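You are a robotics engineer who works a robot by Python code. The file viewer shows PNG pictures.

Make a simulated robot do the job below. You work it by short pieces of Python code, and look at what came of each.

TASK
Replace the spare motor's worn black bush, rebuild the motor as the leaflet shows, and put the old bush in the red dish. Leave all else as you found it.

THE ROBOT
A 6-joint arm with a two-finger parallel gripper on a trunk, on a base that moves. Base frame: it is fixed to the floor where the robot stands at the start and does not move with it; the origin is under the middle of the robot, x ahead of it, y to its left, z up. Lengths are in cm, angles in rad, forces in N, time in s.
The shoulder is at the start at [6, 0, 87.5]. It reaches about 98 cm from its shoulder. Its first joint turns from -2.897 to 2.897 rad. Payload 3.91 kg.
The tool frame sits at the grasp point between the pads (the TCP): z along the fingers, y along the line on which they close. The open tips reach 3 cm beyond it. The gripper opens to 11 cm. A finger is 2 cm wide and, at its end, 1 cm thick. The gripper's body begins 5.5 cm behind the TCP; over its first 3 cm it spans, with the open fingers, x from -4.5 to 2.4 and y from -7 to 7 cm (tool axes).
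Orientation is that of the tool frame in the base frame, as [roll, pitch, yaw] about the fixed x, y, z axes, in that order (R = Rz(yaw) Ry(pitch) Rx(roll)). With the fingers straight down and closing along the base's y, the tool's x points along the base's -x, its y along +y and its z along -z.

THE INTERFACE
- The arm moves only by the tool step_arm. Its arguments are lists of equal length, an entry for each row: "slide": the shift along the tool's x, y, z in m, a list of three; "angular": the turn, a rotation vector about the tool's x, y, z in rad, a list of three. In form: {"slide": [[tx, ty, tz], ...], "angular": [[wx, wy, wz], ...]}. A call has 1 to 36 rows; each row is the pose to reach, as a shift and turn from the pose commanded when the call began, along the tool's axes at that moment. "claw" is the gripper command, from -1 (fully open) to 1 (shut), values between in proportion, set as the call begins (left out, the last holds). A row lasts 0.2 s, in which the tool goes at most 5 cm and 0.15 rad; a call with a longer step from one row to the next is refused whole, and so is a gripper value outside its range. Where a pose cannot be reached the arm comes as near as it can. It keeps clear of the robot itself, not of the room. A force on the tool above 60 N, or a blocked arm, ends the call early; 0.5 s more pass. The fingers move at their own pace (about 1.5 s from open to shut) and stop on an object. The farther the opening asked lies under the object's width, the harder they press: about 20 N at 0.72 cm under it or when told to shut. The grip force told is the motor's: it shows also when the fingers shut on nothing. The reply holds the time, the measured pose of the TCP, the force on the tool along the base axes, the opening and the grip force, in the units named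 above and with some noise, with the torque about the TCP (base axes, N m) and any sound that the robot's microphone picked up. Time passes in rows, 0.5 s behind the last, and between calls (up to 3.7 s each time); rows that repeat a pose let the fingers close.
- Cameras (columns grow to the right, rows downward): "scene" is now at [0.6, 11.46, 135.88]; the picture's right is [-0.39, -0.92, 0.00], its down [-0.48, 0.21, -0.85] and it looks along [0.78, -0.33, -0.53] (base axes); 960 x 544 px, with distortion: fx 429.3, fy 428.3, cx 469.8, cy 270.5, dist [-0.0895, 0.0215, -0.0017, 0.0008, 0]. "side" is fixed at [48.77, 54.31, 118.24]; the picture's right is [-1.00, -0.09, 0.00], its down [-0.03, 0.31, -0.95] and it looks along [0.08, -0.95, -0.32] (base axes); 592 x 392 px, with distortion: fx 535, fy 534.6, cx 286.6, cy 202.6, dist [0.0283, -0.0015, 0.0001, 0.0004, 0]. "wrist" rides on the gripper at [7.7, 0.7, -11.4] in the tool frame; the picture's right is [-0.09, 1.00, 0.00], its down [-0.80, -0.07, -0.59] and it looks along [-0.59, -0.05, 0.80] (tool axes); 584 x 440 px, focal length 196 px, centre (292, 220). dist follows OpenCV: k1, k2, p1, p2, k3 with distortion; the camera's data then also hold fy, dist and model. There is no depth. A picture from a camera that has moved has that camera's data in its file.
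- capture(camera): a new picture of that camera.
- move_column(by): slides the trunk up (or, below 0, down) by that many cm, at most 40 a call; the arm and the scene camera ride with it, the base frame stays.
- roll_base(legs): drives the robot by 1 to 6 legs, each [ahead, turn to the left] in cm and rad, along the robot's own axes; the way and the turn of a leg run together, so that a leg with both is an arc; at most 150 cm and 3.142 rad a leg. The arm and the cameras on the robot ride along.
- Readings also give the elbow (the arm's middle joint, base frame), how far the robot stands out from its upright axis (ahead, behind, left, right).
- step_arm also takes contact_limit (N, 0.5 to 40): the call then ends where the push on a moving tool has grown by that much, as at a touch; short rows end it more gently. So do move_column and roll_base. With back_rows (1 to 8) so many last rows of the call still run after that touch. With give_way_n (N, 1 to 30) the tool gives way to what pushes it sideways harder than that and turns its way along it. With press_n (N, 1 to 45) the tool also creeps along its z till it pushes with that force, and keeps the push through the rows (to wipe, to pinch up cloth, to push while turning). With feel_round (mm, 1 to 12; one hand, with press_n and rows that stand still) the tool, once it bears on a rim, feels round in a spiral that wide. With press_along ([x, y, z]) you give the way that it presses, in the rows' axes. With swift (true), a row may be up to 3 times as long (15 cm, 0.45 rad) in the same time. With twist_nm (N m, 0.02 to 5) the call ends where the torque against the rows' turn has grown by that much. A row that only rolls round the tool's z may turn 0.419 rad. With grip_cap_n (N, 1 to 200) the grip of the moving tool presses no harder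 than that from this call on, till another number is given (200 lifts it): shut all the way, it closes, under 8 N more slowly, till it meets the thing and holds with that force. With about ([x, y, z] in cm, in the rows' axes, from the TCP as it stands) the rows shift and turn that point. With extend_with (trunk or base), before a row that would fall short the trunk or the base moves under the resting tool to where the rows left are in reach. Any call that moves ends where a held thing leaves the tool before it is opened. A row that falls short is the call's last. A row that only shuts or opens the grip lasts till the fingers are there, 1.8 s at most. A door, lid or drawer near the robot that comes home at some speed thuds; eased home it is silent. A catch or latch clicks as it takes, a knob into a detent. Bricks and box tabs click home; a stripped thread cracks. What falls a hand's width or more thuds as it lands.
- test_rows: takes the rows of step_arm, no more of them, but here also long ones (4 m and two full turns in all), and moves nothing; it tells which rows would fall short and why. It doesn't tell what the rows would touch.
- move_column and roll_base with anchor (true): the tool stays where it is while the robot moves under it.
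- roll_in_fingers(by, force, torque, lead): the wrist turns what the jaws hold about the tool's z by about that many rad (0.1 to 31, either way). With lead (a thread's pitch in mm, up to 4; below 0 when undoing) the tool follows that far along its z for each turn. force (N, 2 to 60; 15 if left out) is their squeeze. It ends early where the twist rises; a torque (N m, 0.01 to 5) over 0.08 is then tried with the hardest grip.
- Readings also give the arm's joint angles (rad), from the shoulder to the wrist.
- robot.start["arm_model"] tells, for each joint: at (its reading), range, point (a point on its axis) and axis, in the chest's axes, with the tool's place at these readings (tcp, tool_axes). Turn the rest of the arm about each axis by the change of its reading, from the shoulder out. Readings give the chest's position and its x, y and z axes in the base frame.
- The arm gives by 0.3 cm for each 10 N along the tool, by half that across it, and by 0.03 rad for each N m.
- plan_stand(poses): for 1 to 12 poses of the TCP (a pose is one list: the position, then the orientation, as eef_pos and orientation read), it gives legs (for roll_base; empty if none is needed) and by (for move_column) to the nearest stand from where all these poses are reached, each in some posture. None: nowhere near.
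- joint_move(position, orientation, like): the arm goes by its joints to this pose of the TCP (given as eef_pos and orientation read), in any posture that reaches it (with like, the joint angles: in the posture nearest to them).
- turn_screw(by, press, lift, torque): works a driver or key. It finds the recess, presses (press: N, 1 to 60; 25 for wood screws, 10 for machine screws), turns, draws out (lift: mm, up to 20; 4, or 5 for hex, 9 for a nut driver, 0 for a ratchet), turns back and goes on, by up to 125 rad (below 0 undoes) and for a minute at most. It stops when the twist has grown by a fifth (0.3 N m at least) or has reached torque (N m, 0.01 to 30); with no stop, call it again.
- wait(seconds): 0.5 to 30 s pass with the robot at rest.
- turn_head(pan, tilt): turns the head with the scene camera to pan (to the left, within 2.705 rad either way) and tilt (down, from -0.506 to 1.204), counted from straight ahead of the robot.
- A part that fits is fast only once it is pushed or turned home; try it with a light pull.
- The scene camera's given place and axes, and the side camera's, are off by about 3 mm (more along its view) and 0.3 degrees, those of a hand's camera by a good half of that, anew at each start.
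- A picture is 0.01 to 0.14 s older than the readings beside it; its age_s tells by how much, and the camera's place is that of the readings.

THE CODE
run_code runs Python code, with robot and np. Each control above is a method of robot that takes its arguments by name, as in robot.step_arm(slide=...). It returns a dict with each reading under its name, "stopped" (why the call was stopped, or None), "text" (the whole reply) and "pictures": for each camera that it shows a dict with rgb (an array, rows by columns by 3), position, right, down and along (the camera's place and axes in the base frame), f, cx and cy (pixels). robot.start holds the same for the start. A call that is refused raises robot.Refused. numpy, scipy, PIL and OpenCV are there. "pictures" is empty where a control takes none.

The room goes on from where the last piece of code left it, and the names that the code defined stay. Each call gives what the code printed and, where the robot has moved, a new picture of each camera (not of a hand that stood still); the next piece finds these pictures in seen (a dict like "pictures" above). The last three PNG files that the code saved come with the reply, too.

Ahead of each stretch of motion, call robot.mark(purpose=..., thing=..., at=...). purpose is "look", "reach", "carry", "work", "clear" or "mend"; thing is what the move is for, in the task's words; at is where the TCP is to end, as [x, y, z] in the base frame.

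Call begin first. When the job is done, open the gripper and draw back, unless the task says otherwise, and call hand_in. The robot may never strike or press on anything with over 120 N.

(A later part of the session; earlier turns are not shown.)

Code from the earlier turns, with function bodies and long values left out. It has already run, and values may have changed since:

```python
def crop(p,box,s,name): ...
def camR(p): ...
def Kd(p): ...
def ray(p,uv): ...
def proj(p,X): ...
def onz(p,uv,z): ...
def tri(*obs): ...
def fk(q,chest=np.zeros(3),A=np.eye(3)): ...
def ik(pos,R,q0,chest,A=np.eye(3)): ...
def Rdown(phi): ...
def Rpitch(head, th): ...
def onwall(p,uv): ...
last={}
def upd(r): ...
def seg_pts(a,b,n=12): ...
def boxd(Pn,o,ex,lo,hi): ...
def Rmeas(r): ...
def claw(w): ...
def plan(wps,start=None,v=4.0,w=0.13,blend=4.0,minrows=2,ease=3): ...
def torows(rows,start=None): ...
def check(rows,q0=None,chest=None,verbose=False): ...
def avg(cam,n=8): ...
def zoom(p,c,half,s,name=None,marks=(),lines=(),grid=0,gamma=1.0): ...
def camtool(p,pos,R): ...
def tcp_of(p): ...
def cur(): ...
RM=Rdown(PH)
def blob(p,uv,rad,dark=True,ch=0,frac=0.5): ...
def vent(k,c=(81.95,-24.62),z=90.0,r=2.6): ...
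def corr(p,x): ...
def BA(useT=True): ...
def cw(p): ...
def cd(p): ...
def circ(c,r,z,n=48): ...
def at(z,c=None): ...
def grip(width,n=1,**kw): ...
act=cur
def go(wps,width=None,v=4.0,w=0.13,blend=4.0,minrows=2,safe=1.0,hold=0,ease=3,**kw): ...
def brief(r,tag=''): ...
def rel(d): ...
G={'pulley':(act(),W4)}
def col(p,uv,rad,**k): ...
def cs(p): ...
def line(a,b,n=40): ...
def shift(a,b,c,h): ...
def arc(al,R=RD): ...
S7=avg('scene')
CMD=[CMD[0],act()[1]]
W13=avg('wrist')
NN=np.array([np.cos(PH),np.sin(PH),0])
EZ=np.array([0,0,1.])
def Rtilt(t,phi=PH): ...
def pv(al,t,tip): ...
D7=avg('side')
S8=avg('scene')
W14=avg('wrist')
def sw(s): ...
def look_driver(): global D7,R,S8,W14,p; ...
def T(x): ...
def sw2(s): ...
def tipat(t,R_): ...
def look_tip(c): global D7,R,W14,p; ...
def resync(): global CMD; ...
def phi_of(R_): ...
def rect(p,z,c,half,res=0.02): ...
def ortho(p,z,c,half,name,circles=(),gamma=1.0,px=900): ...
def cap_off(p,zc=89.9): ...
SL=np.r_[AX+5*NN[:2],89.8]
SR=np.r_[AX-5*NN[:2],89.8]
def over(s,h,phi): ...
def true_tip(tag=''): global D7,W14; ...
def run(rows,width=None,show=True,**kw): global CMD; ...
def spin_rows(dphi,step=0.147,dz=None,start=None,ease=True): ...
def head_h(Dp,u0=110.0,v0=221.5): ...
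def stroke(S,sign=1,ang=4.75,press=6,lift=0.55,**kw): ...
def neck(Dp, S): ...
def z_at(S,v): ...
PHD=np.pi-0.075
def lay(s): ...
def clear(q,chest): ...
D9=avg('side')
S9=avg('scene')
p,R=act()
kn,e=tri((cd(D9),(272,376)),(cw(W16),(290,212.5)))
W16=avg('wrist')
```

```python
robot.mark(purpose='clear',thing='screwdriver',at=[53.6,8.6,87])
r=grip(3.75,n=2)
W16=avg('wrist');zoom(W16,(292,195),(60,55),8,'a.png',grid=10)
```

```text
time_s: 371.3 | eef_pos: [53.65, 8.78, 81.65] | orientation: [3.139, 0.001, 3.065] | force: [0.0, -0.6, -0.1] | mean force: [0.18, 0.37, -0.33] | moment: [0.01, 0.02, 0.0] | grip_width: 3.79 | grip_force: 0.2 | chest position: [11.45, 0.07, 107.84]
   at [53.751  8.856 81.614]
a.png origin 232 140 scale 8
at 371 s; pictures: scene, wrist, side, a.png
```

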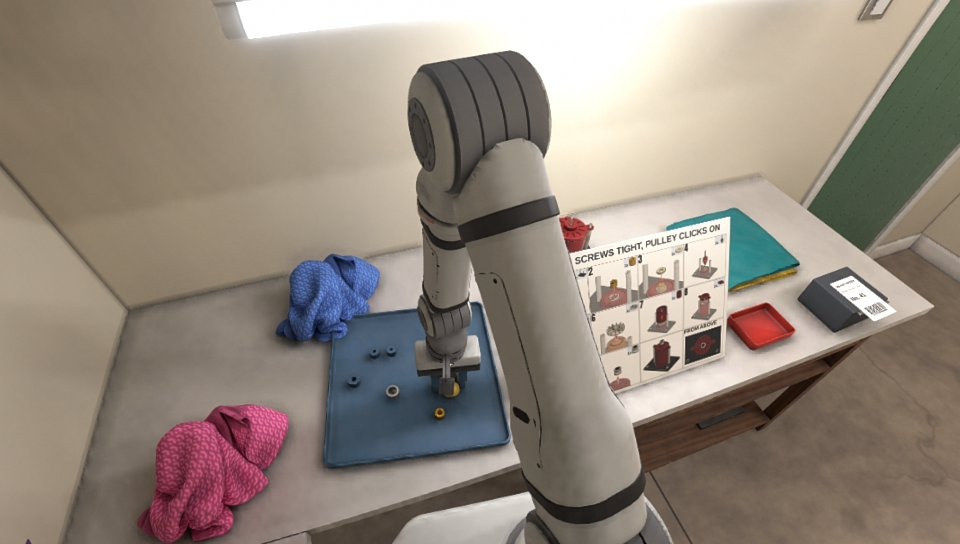

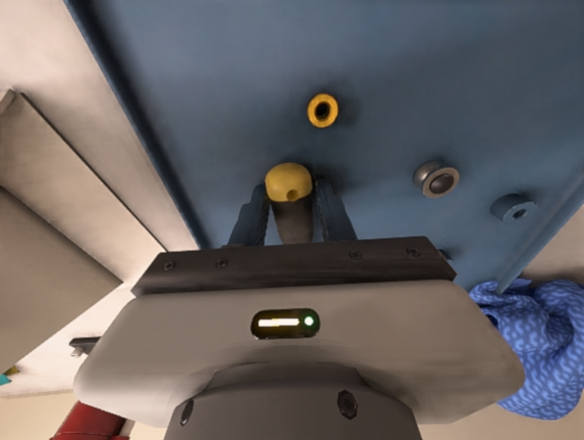

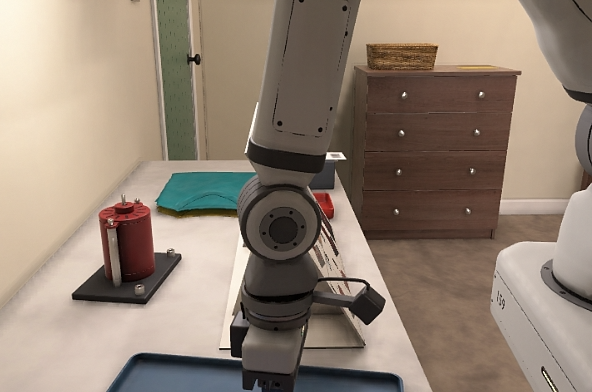

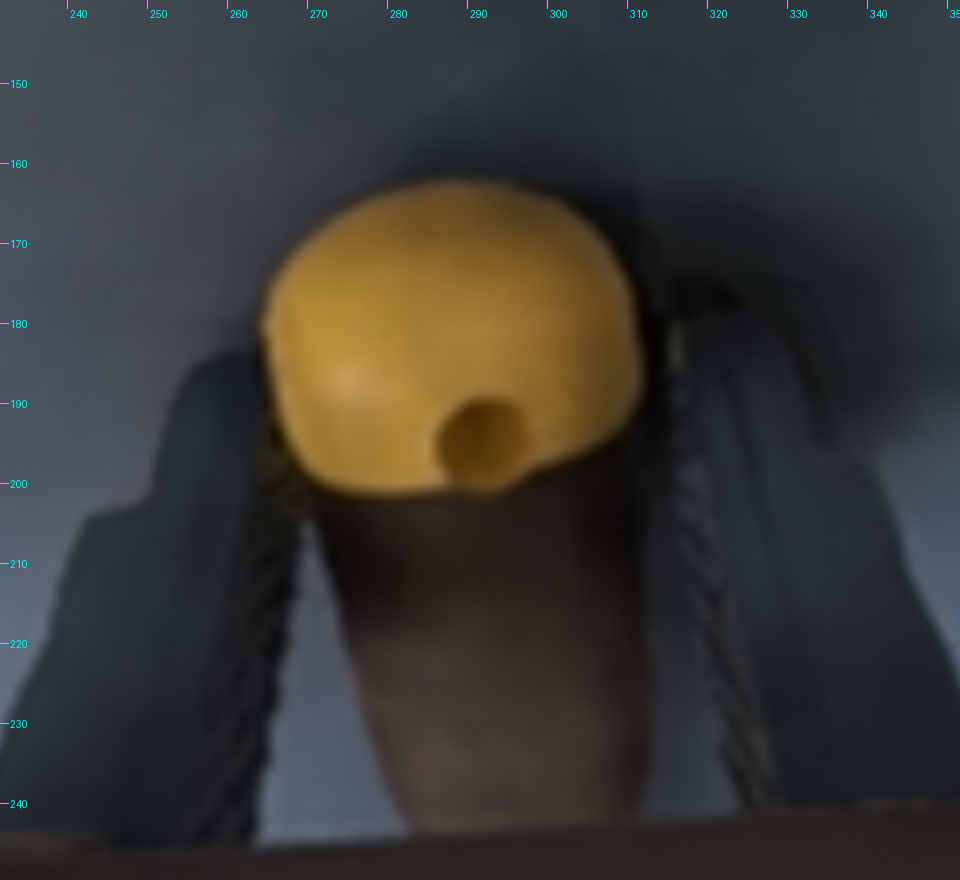

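```python
GL=SL[:2]+0.25*NN[:2];GR=SR[:2]-0.25*NN[:2]
robot.mark(purpose='reach',thing='near screw',at=[GL[0],GL[1],92.7])
r=go([rel([0,0,6])],v=3,ease=2,width=4.2,grip_cap_n=200,show=False) if False else None
rows=plan([rel([0,0,7]),([66,6,94],Rdown(2.5)),([80,-9,97],Rdown(1.75)),(at(95.2,GL),RM)],start=CMD,blend=4);print(check(rows))
r=run(rows[:3],width=4.2,grip_cap_n=200,show=False) if False else None
r=run(rows,width=3.9,grip_cap_n=200)
def true_tcp(tag=''):
    global W14,D7,p,R
    W14=avg('wrist');D7=avg('side');p,R=act();o,s=cap_off(W14);t=p-np.r_[o[:2],0];print(tag,'tcp',t,'cap_off',o,s);return t
t=true_tcp()
ortho(cw(W14),90.05,SL,2.5,'a.png',circles=[(SL,0.44)])
zoom(D7,(115,205),30,15,'b.png',grid=5)
```

```text
{'leaflet': 4.3, 'lamp': 6.2, 'shelf': 10.1, 'wall': 6.9, 'err': 0.0, 'dq': 0.11, 'q4max': 2.34, 'q7': (0.31, 1.33), 'n': 17}
 time_s: 375.3 | eef_pos: [82.26, -19.24, 94.98] | orientation: [3.138, 0.0, 1.514] | force: [-0.2, 0.9, 0.4] | moment: [0.02, -0.02, -0.03] | grip_width: 3.86 | grip_force: 0.0 | chest position: [11.45, 0.09, 107.84]
   act [ 82.278 -19.262  95.004] act-cmd [-0.012  0.101 -0.196] [-0.002 -0.001 -0.   ]
 tcp [ 82.315 -19.323  95.004] cap_off [-0.038  0.061 -0.002] -0.149
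b.png origin 85 175 scale 15
at 375 s; pictures: scene, wrist, side, a.png, b.png
```

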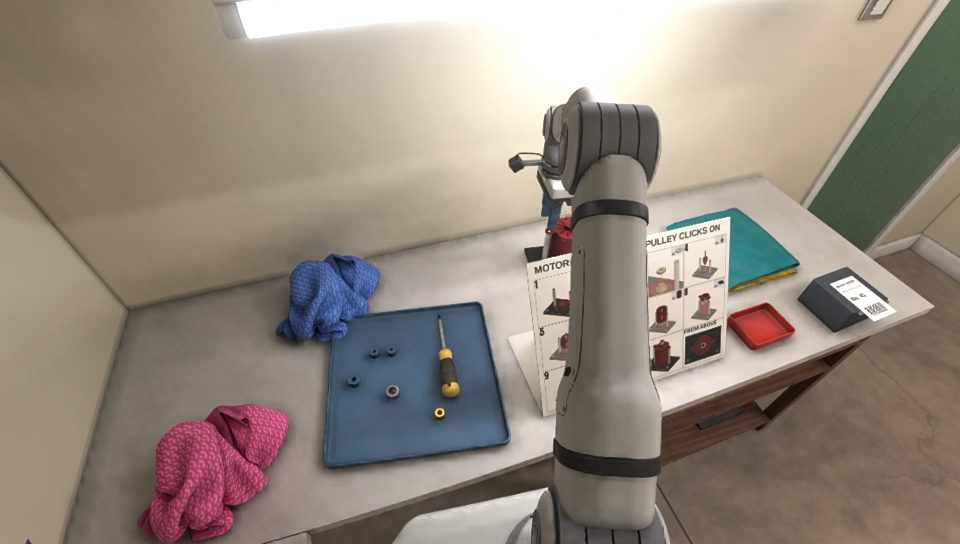

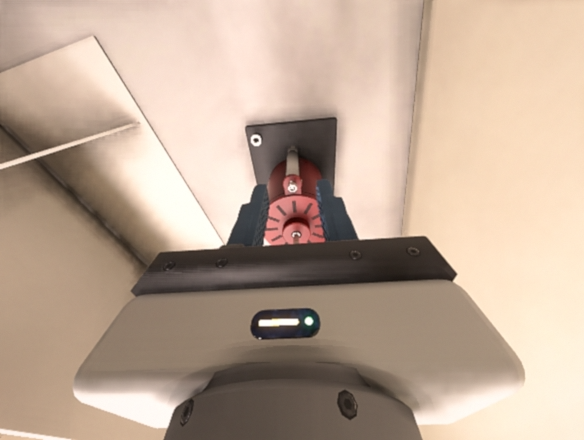

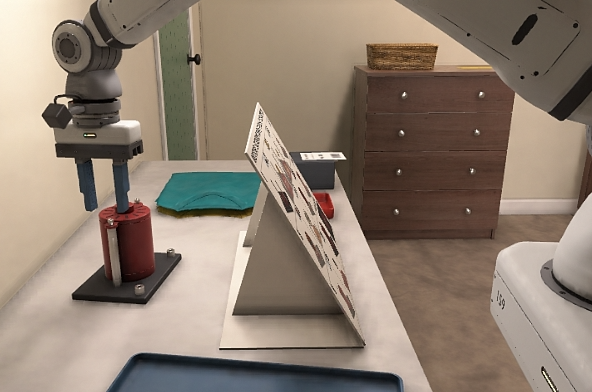

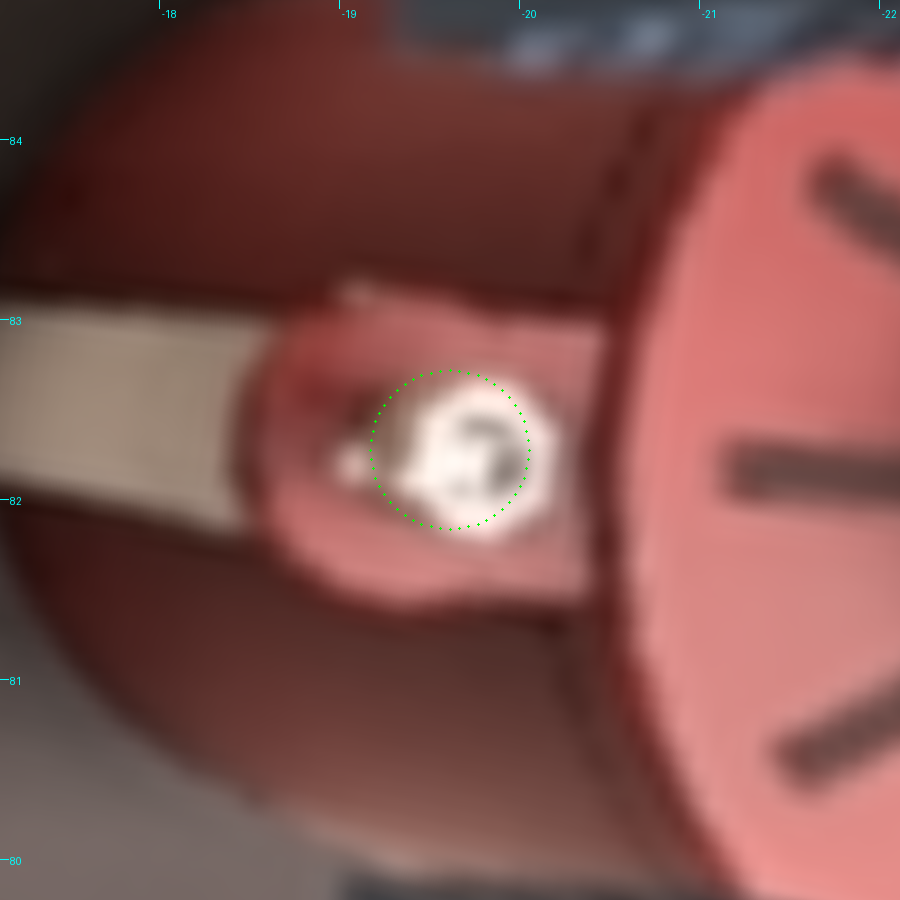

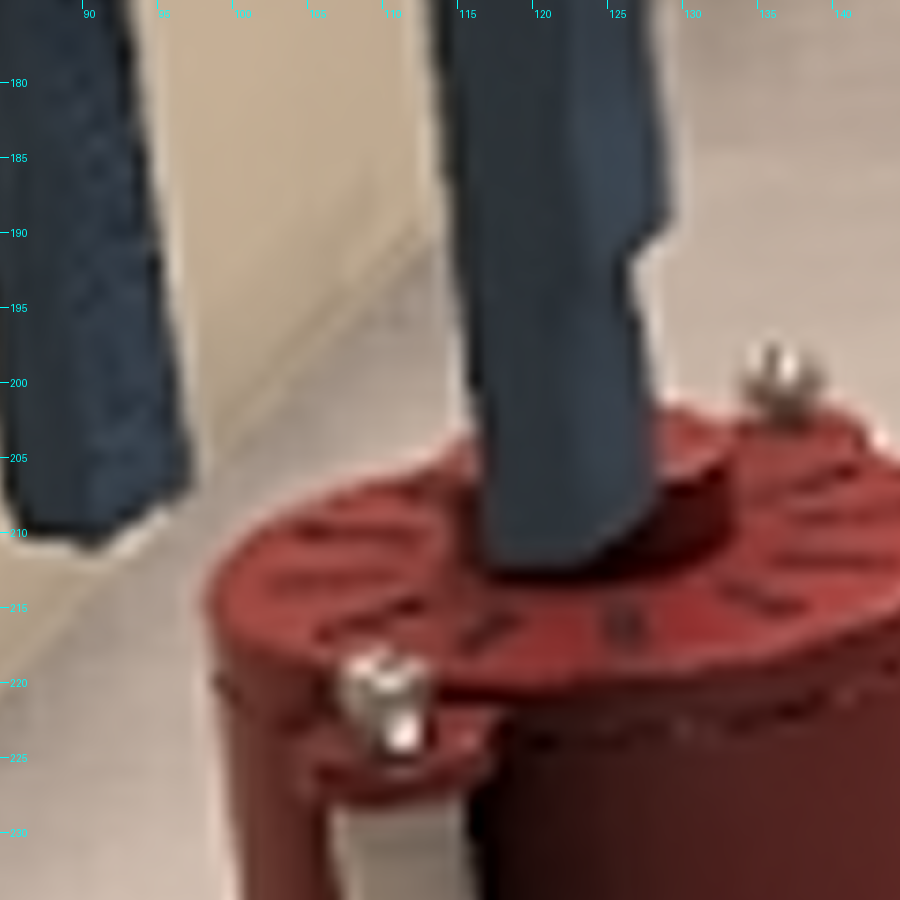

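```python
d=np.array([82.27,-19.42,92.72])-t
r=go([rel(d)],v=0.8,ease=2,width=1.8,contact_limit=4)
t=true_tcp()
r=grip(0)
t=true_tcp()
zoom(W14,(292,195),25,18,'a.png',grid=5);zoom(D7,(112,215),20,22,'b.png',grid=5)
```

```text
{'leaflet': 12.8, 'lamp': 8.0, 'shelf': 12.9, 'wall': 6.9, 'err': 0.0, 'dq': 0.01, 'q4max': 1.2, 'q7': (1.33, 1.33), 'n': 5}
 time_s: 376.7 | eef_pos: [82.29, -19.32, 92.77] | orientation: [3.14, 0.0, 1.514] | force: [0.6, 0.1, 0.0] | moment: [0.0, -0.02, -0.01] | grip_width: 1.78 | grip_force: 0.2 | chest position: [11.46, 0.07, 107.84]
   act [ 81.971 -19.276  92.751] act-cmd [-0.274  0.183 -0.166] [-0.002 -0.001 -0.001]
 tcp [ 82.139 -19.499  92.751] cap_off [-0.168  0.223 -0.019] -0.027
 time_s: 377.5 | eef_pos: [82.12, -19.3, 92.82] | orientation: [3.137, 0.0, 1.514] | force: [2.6, -1.4, 1.2] | mean force: [1.5, -0.04, -0.11] | moment: [0.0, -0.07, 0.01] | grip_width: 0.8 | grip_force: 19.5 | chest position: [11.47, 0.07, 107.84]
   at [ 82.188 -19.349  92.849]
 tcp [ 82.218 -19.436  92.849] cap_off [-0.029  0.087  0.   ] -0.003
a.png origin 267 170 scale 18
b.png origin 92 195 scale 22
at 378 s; pictures: scene, wrist, side, a.png, b.png
```

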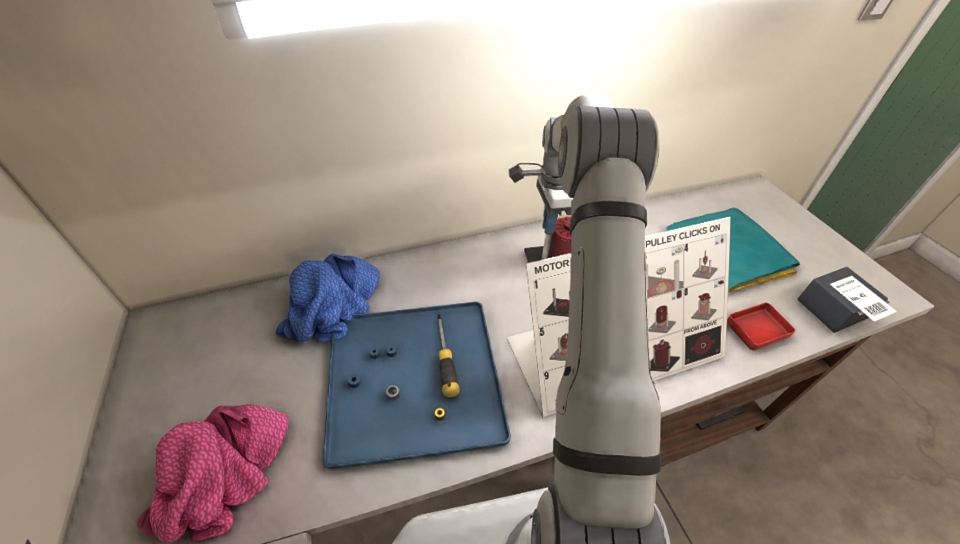

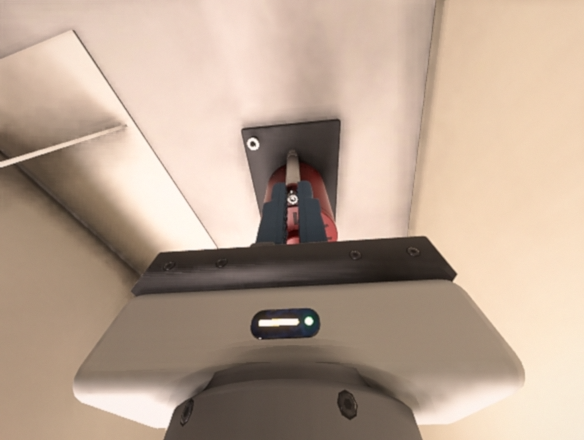

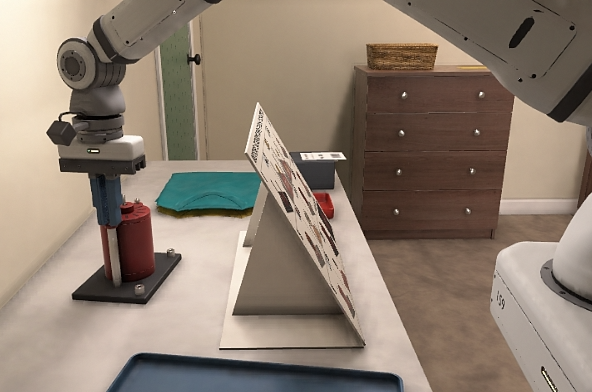

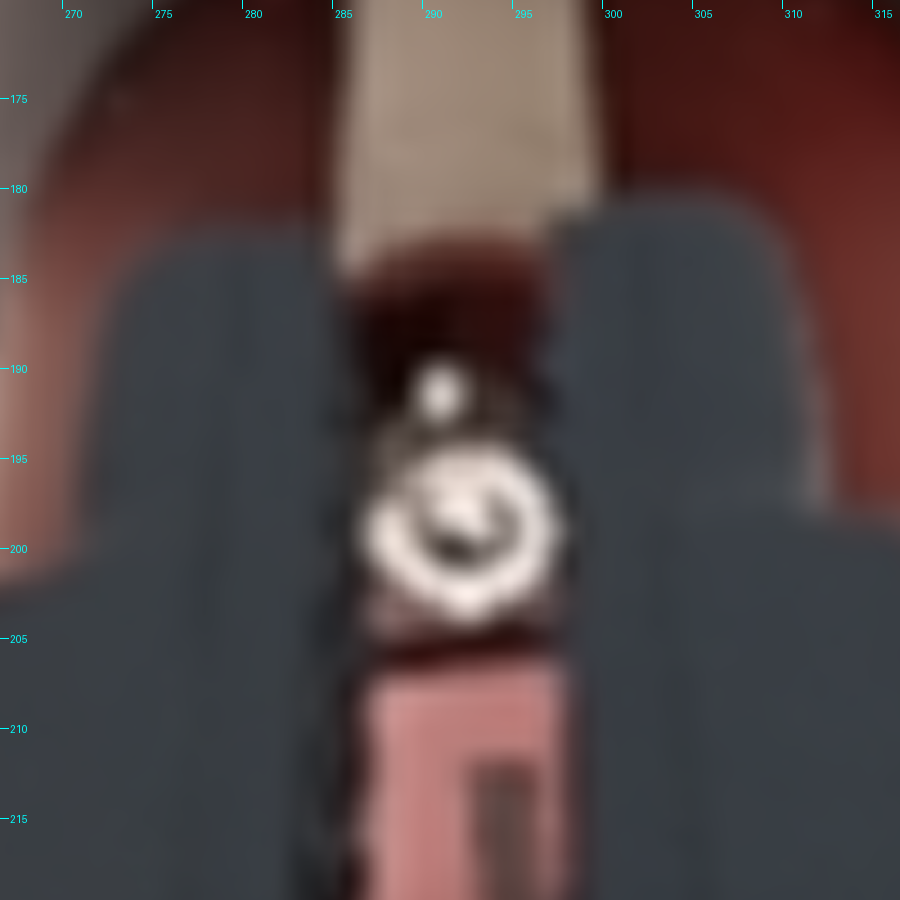

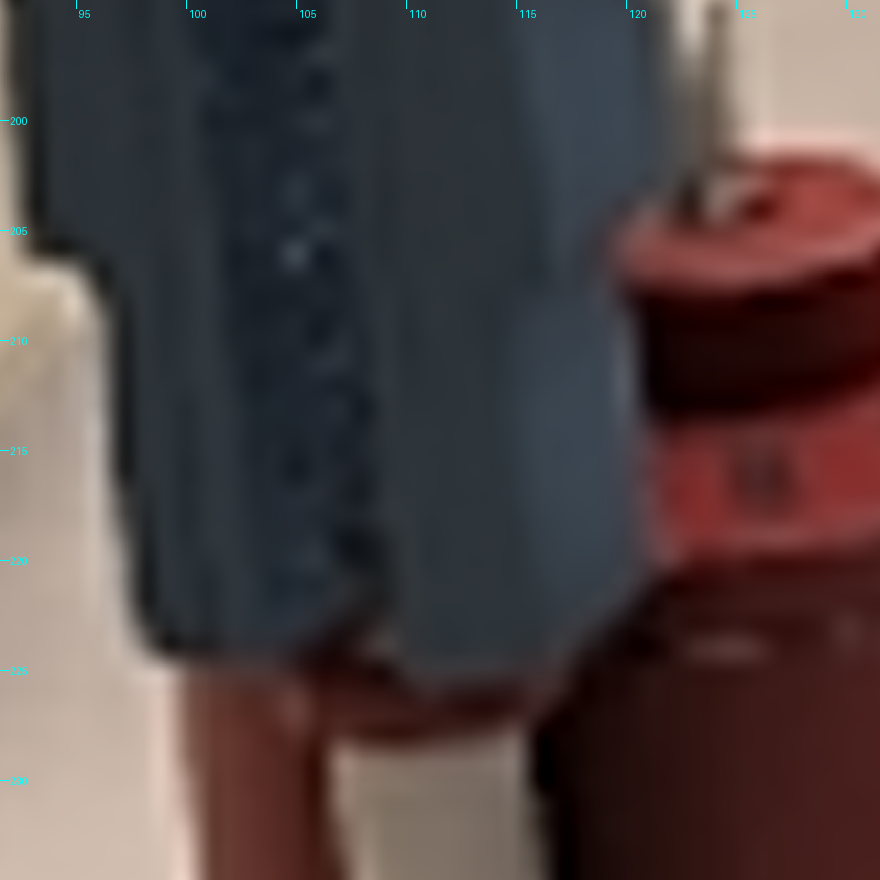

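```python
G['scL']=(act(),W14,list(CMD))
robot.mark(purpose='carry',thing='near screw to its holder on the tray',at=[63.6,19.1,83.0])
r=go([rel([0.06,0,0.4]),rel([0.06,0,2.6])],v=0.5,ease=2,blend=0.2,contact_limit=6)
t=true_tcp()
zoom(W14,(292,192),25,18,'a.png',grid=5);zoom(D7,(110,212),20,22,'b.png',grid=5)
```

```text
{'leaflet': 12.9, 'lamp': 7.9, 'shelf': 12.8, 'wall': 6.9, 'err': 0.0, 'dq': 0.01, 'q4max': 1.2, 'q7': (1.33, 1.33), 'n': 7}
 time_s: 379.3 | eef_pos: [82.32, -19.16, 95.49] | orientation: [3.14, 0.0, 1.514] | force: [-0.1, -0.3, 0.2] | moment: [-0.01, 0.01, -0.02] | grip_width: 0.79 | grip_force: 20.5 | chest position: [11.46, 0.07, 107.84]
   act [ 82.228 -19.256  95.551] act-cmd [-0.076  0.204  0.035] [-0.001 -0.001 -0.   ]
 tcp [ 82.473 -19.551  95.551] cap_off [-0.245  0.295 -0.069] -0.008
a.png origin 267 167 scale 18
b.png origin 90 192 scale 22
at 379 s; pictures: scene, wrist, side, a.png, b.png
```

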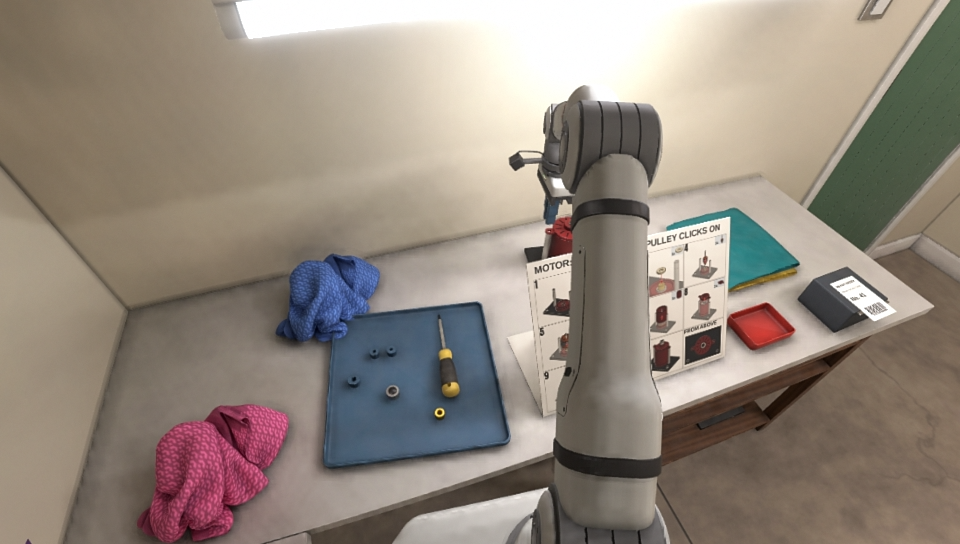

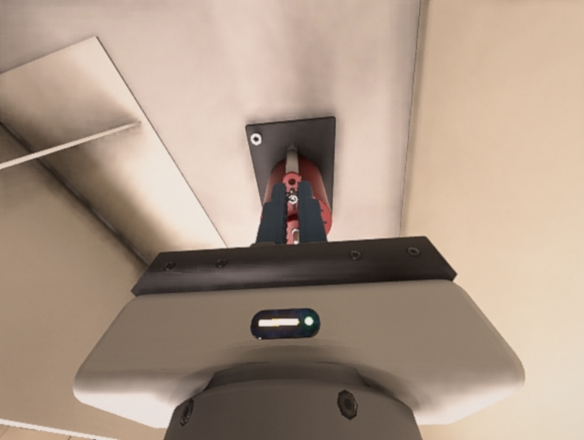

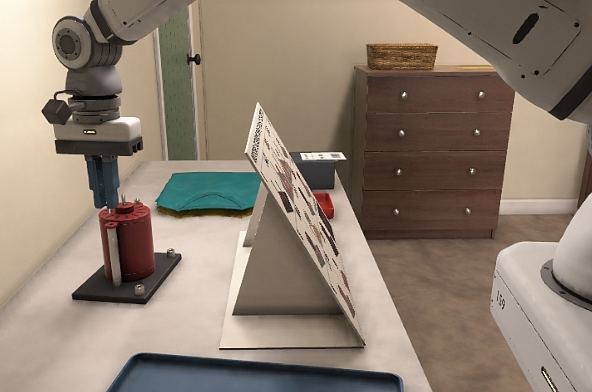

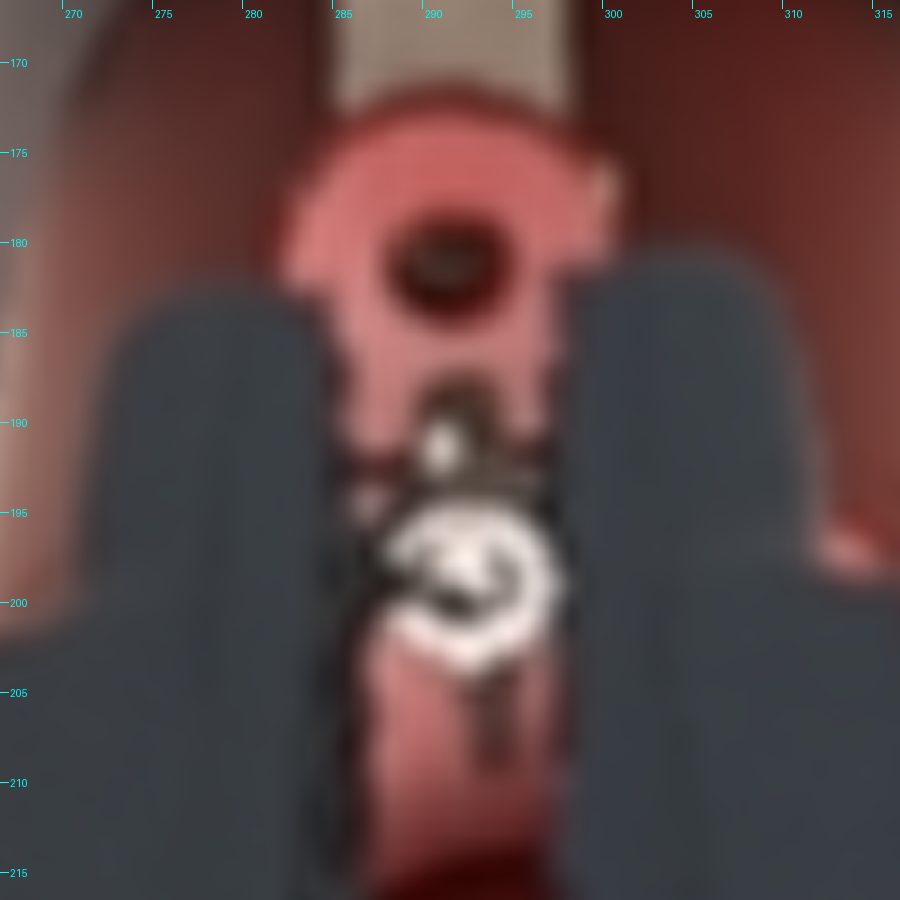

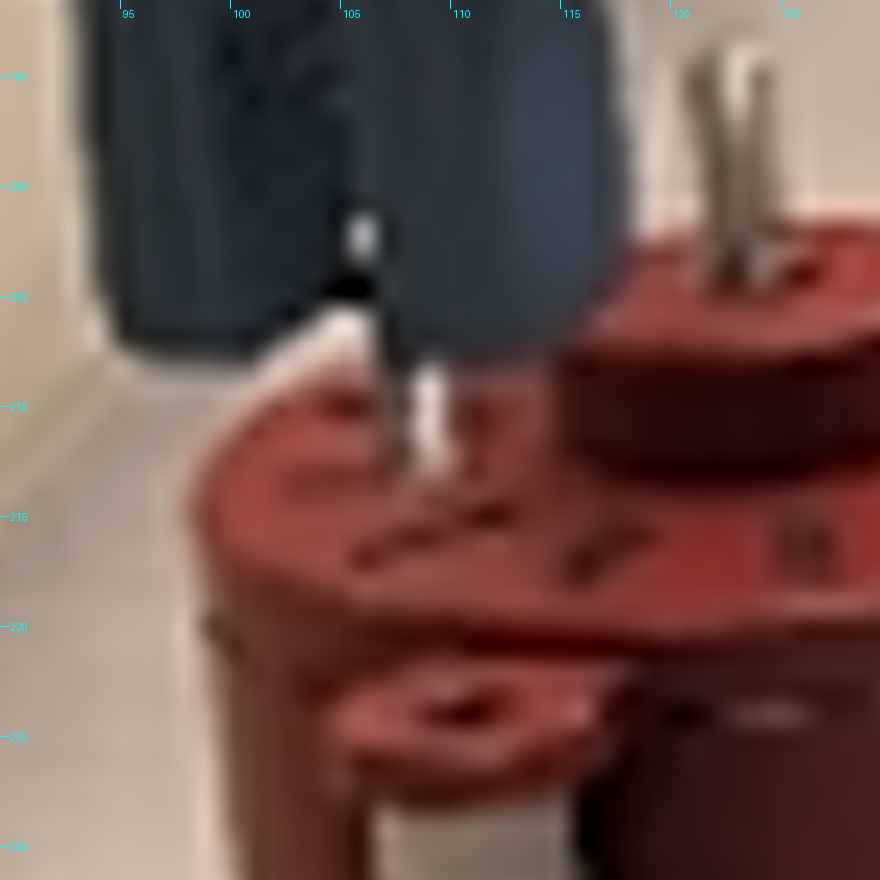

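```python
def tool_pt(pic,uv,zt):
    c=cw(pic);p_,R_=tcp_of(pic);o,v=ray(c,uv);o=R_.T@(o-p_);v=R_.T@v;return o+v*(zt-o[2])/v[2]
def tool_px(pic,t):
    p_,R_=tcp_of(pic);return proj(cw(pic),p_+R_@np.array(t,float))
print('head',tool_pt(W14,(292.2,198.8),2.7),'end',tool_pt(W14,(292,189.3),4.25))
te,e=tri((cw(W14),(292,189.3)),(cd(D7),(108.3,213.0)));print(T(te),e)
H1=np.array([63.6,19.0,79.7]);H2=np.array([63.65,22.5,79.7])
st_=np.array([-0.25,0.02,4.25])
r=go([([80,-9,96],RM),([69,12,92],RM),(H1+[0,0,2.0]-RM@st_,RM)],blend=5)
W17=avg('wrist');p,R=act()
zoom(W17,(292,175),(35,40),12,'a.png',grid=5,marks=proj(cw(W17),[H1,H2]))
```

```text
head [-0.352  0.002  2.7  ] end [-0.289 -0.011  4.25 ]
[-0.221  0.061  4.235] [0.09, 0.09]
{'leaflet': 8.9, 'lamp': 6.4, 'shelf': 9.9, 'wall': 7.0, 'err': 0.0, 'dq': 0.09, 'q4max': 1.93, 'q7': (1.35, 2.02), 'n': 14}
 time_s: 382.4 | eef_pos: [63.45, 19.59, 85.96] | orientation: [3.14, 0.0, 1.514] | force: [0.0, 0.1, -0.2] | moment: [-0.02, -0.01, 0.0] | grip_width: 0.79 | grip_force: 20.2 | chest position: [11.46, 0.08, 107.84]
   act [63.487 19.566 85.85 ] act-cmd [-0.107  0.315 -0.1  ] [-0.001 -0.    -0.001]
a.png origin 257 135 scale 12
at 382 s; pictures: scene, wrist, side, a.png
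```

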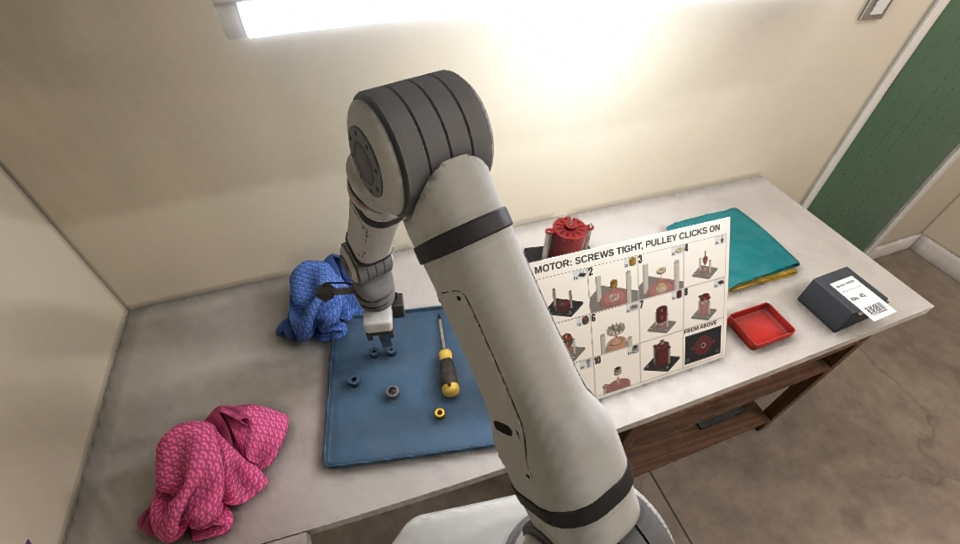

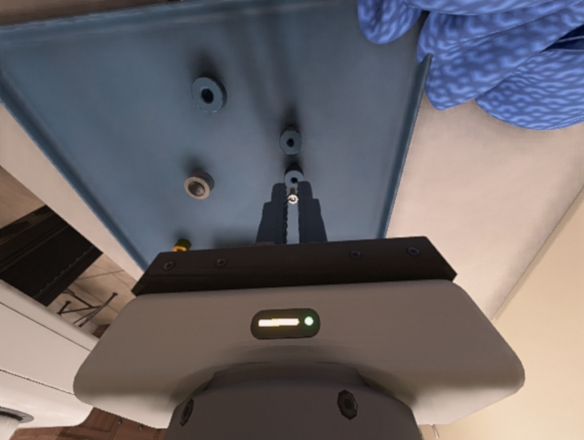

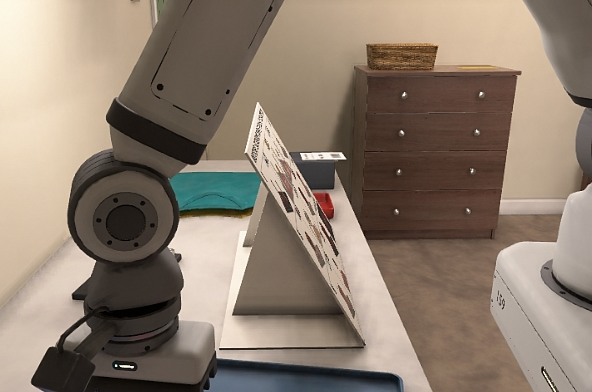

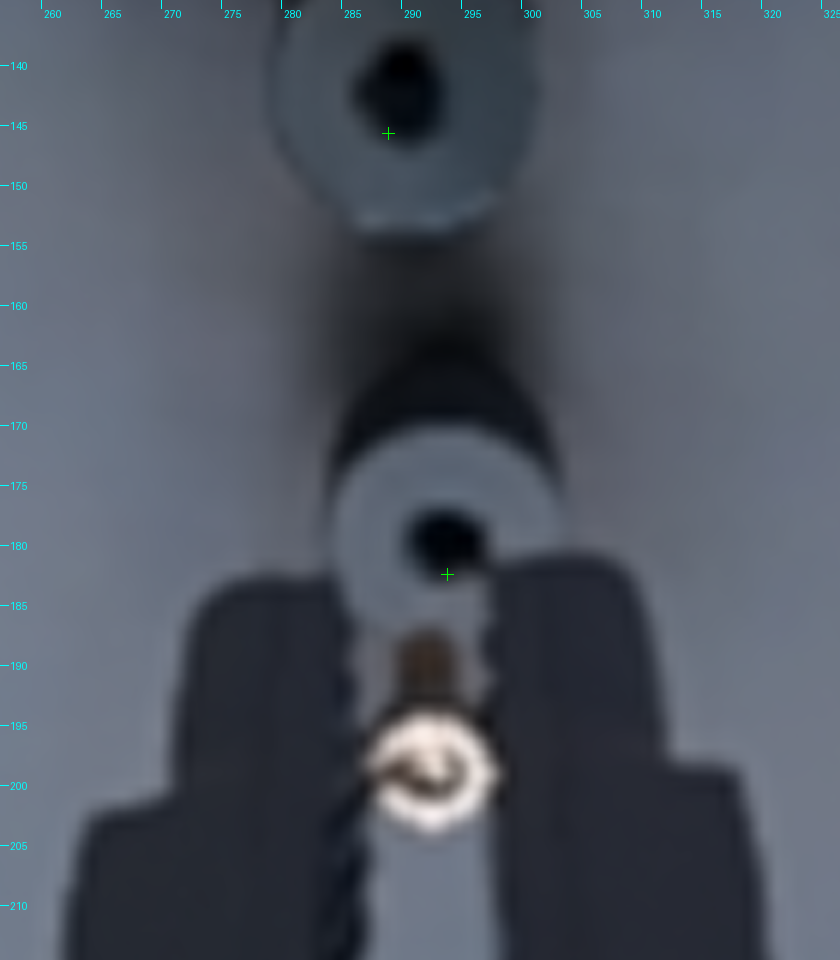

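```python
h1=blob(W17,(293.7,179.7),6);h2=blob(W17,(289.9,142.4),8);hb=blob(W17,(207,95.5),11);print(h1,h2,hb)
b2=blob(W13,(460.5,238.5),7);bb=blob(W13,(556,174),11);print(b2,bb)
print('sm2',tri((cw(W17),h2),(cw(W13),b2)),'big',tri((cw(W17),hb),(cw(W13),bb)))
s1=blob(S8,(391,349.3),3.5);s2=blob(S8,(374,351.3),3.5);sb=blob(S8,(353.3,378.8),4);print(s1,s2,sb)
print(tri((cw(W17),h1),(cs(S8),s1)),tri((cw(W17),h2),(cs(S8),s2)),tri((cw(W17),hb),(cs(S8),sb)))
zoom(W13,(500,205),(84,60),7,'a.png',marks=[b2,bb]);zoom(W17,(250,135),(70,70),7,'b.png',marks=[h1,h2,hb],gamma=0.7)
```

```text
[295.438 181.123] [290.204 142.197] [206.977  95.488]
[460.692 240.75 ] [553.915 172.768]
sm2 (array([63.827, 22.694, 79.531]), [0.05, 0.05]) big (array([58.022, 27.011, 79.535]), [0.02, 0.02])
[390.766 348.945] [373.939 350.902] [353.574 378.762]
(array([63.713, 19.112, 79.523]), [0.09, 0.09]) (array([63.811, 22.673, 79.482]), [0.05, 0.05]) (array([58.012, 26.973, 79.524]), [0.05, 0.05])
a.png origin 416 145 scale 7
b.png origin 180 65 scale 7
at 382 s; pictures: a.png, b.png
```

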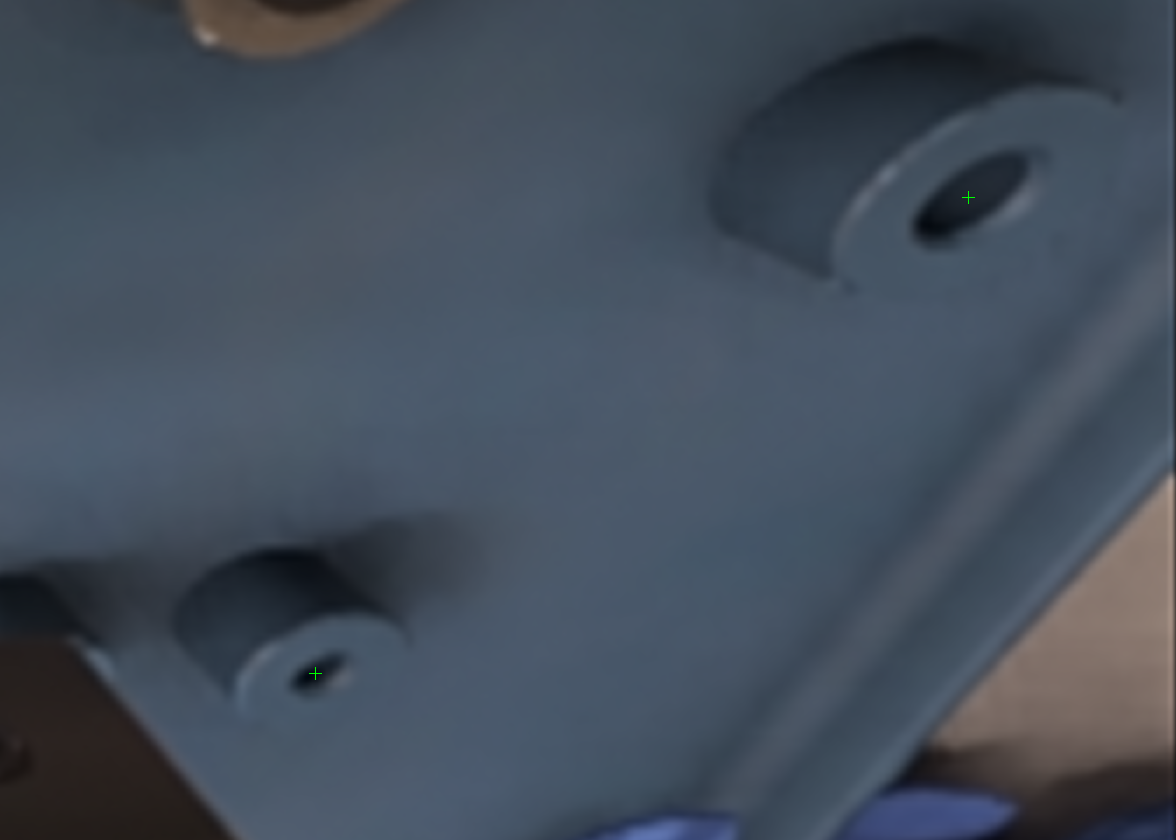

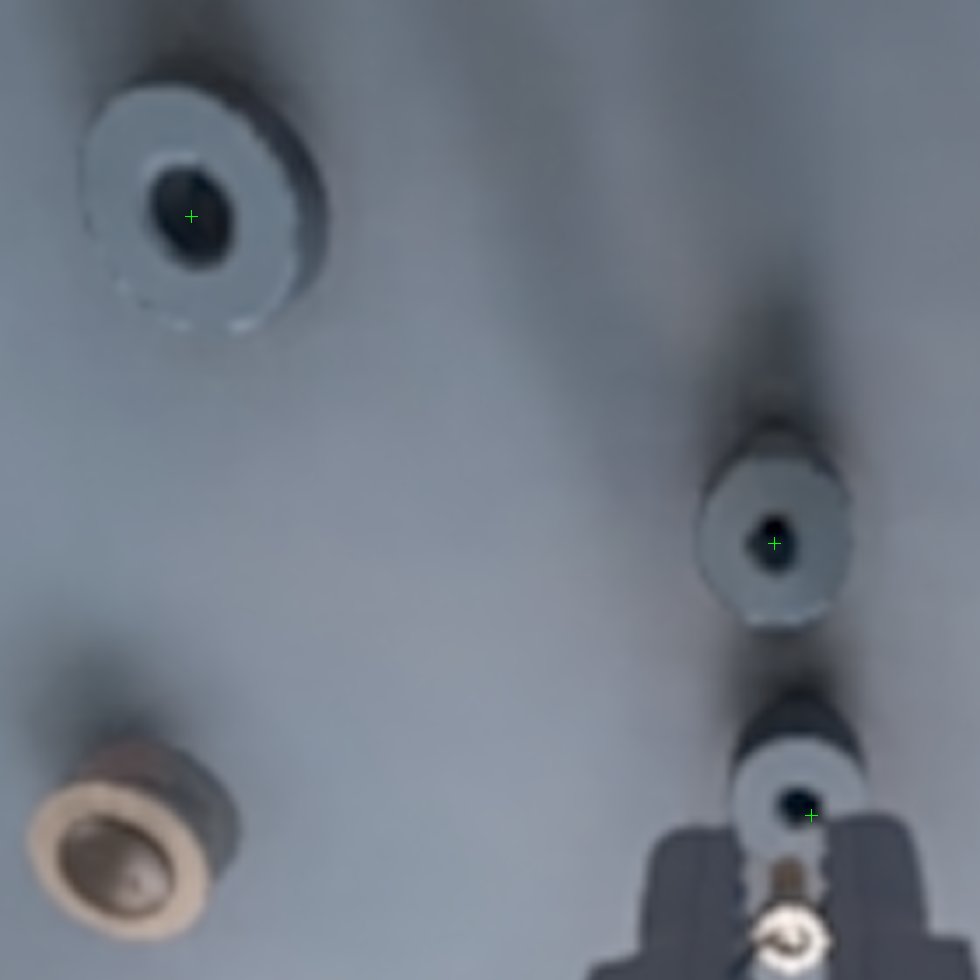

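```python
def zt_of(z): return (act()[0][2]+last['eef_pos'][2])/2-z
ht=tool_pt(W17,(293.6,179.6),zt_of(79.55));en=tool_pt(W17,(292.1,189.3),4.25);print(ht,en)
d=CMD[1]@(ht-en)+0.35*EZ;print(d)
r=go([rel([d[0],d[1],d[2]*0.6]),rel(d)],v=0.6,ease=2,blend=0.4)
W18=avg('wrist');zt=zt_of(79.55);print(zt)
zoom(W18,(292,188),22,20,'a.png',grid=5,gamma=0.7,lines=[np.array([tool_px(W18,[en[0]+rr*np.cos(a),en[1]+rr*np.sin(a),zt]) for a in np.linspace(0,6.28,40)]) for rr in (0.31,0.95)])
```

```text
[-0.353  0.139  6.355] [-0.29  -0.001  4.25 ]
[ 0.137 -0.07  -1.755]
{'leaflet': 18.7, 'lamp': 6.9, 'shelf': 10.4, 'wall': 21.1, 'err': 0.0, 'dq': 0.01, 'q4max': 1.93, 'q7': (2.02, 2.02), 'n': 5}
 time_s: 383.8 | eef_pos: [63.73, 19.28, 84.15] | orientation: [3.14, 0.0, 1.514] | force: [0.9, 0.1, -0.1] | moment: [0.01, -0.01, -0.02] | grip_width: 0.79 | grip_force: 19.8 | chest position: [11.45, 0.08, 107.84]
   act [63.536 19.343 84.216] act-cmd [-0.194  0.163  0.021] [-0.003  0.    -0.001]
4.632883360661552
a.png origin 270 166 scale 20
at 384 s; pictures: scene, wrist, side, a.png
```

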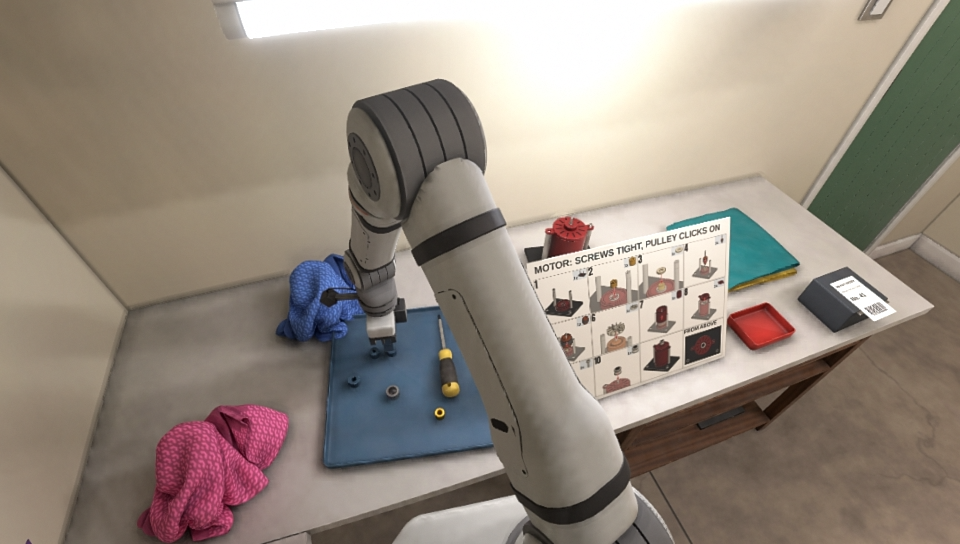

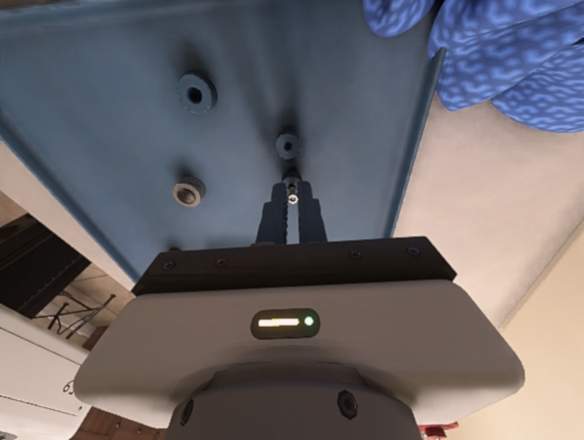

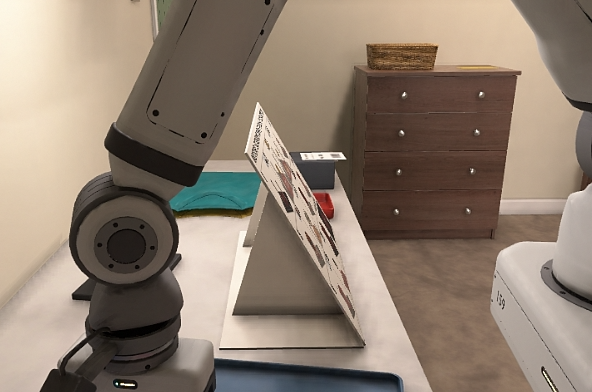

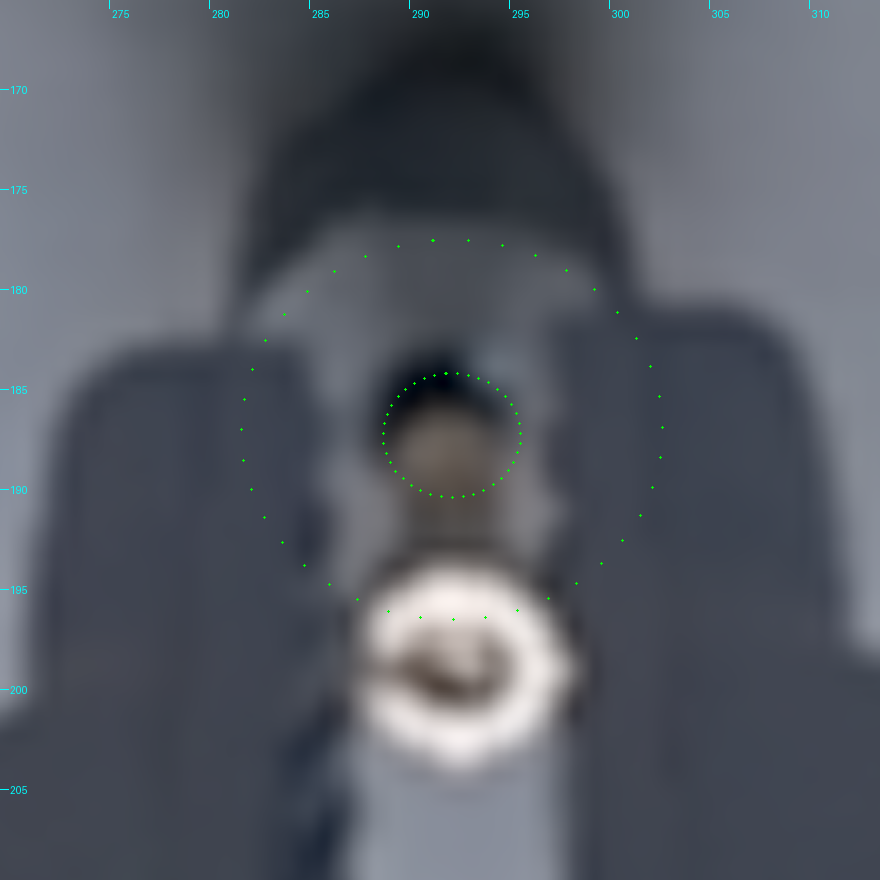

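```python
d=CMD[1]@np.array([0.08,-0.06,0])
r=go([rel(d+[0,0,-0.15]),rel(d+[0,0,-1.9])],v=0.2,ease=1,blend=0.1,contact_limit=2.2)
W18=avg('wrist');print('end z',zt_of(0)-4.25)
zoom(W18,(292,190),22,20,'a.png',grid=5,gamma=0.7)
```

```text
{'leaflet': 18.4, 'lamp': 6.6, 'shelf': 10.4, 'wall': 21.2, 'err': 0.0, 'dq': 0.0, 'q4max': 1.93, 'q7': (2.02, 2.02), 'n': 11}
 time_s: 386.2 | eef_pos: [63.74, 19.6, 82.84] | orientation: [3.14, 0.0, 1.514] | force: [-0.3, -1.0, 1.2] | moment: [-0.01, 0.01, 0.03] | grip_width: 0.79 | grip_force: 19.9 | chest position: [11.44, 0.07, 107.84] | stopped in row 10: the force on the tool changed by as much as was asked; the commanded pose now lies on the row's line, as far along as the tool got
   act [63.787 19.44  82.909] act-cmd [0.112 0.176 0.614] [-0.003 -0.001  0.   ]
   cmd on line [63.675 19.264 82.877]
end z 78.62466579497033
a.png origin 270 168 scale 20
at 386 s; pictures: scene, wrist, side, a.png
```

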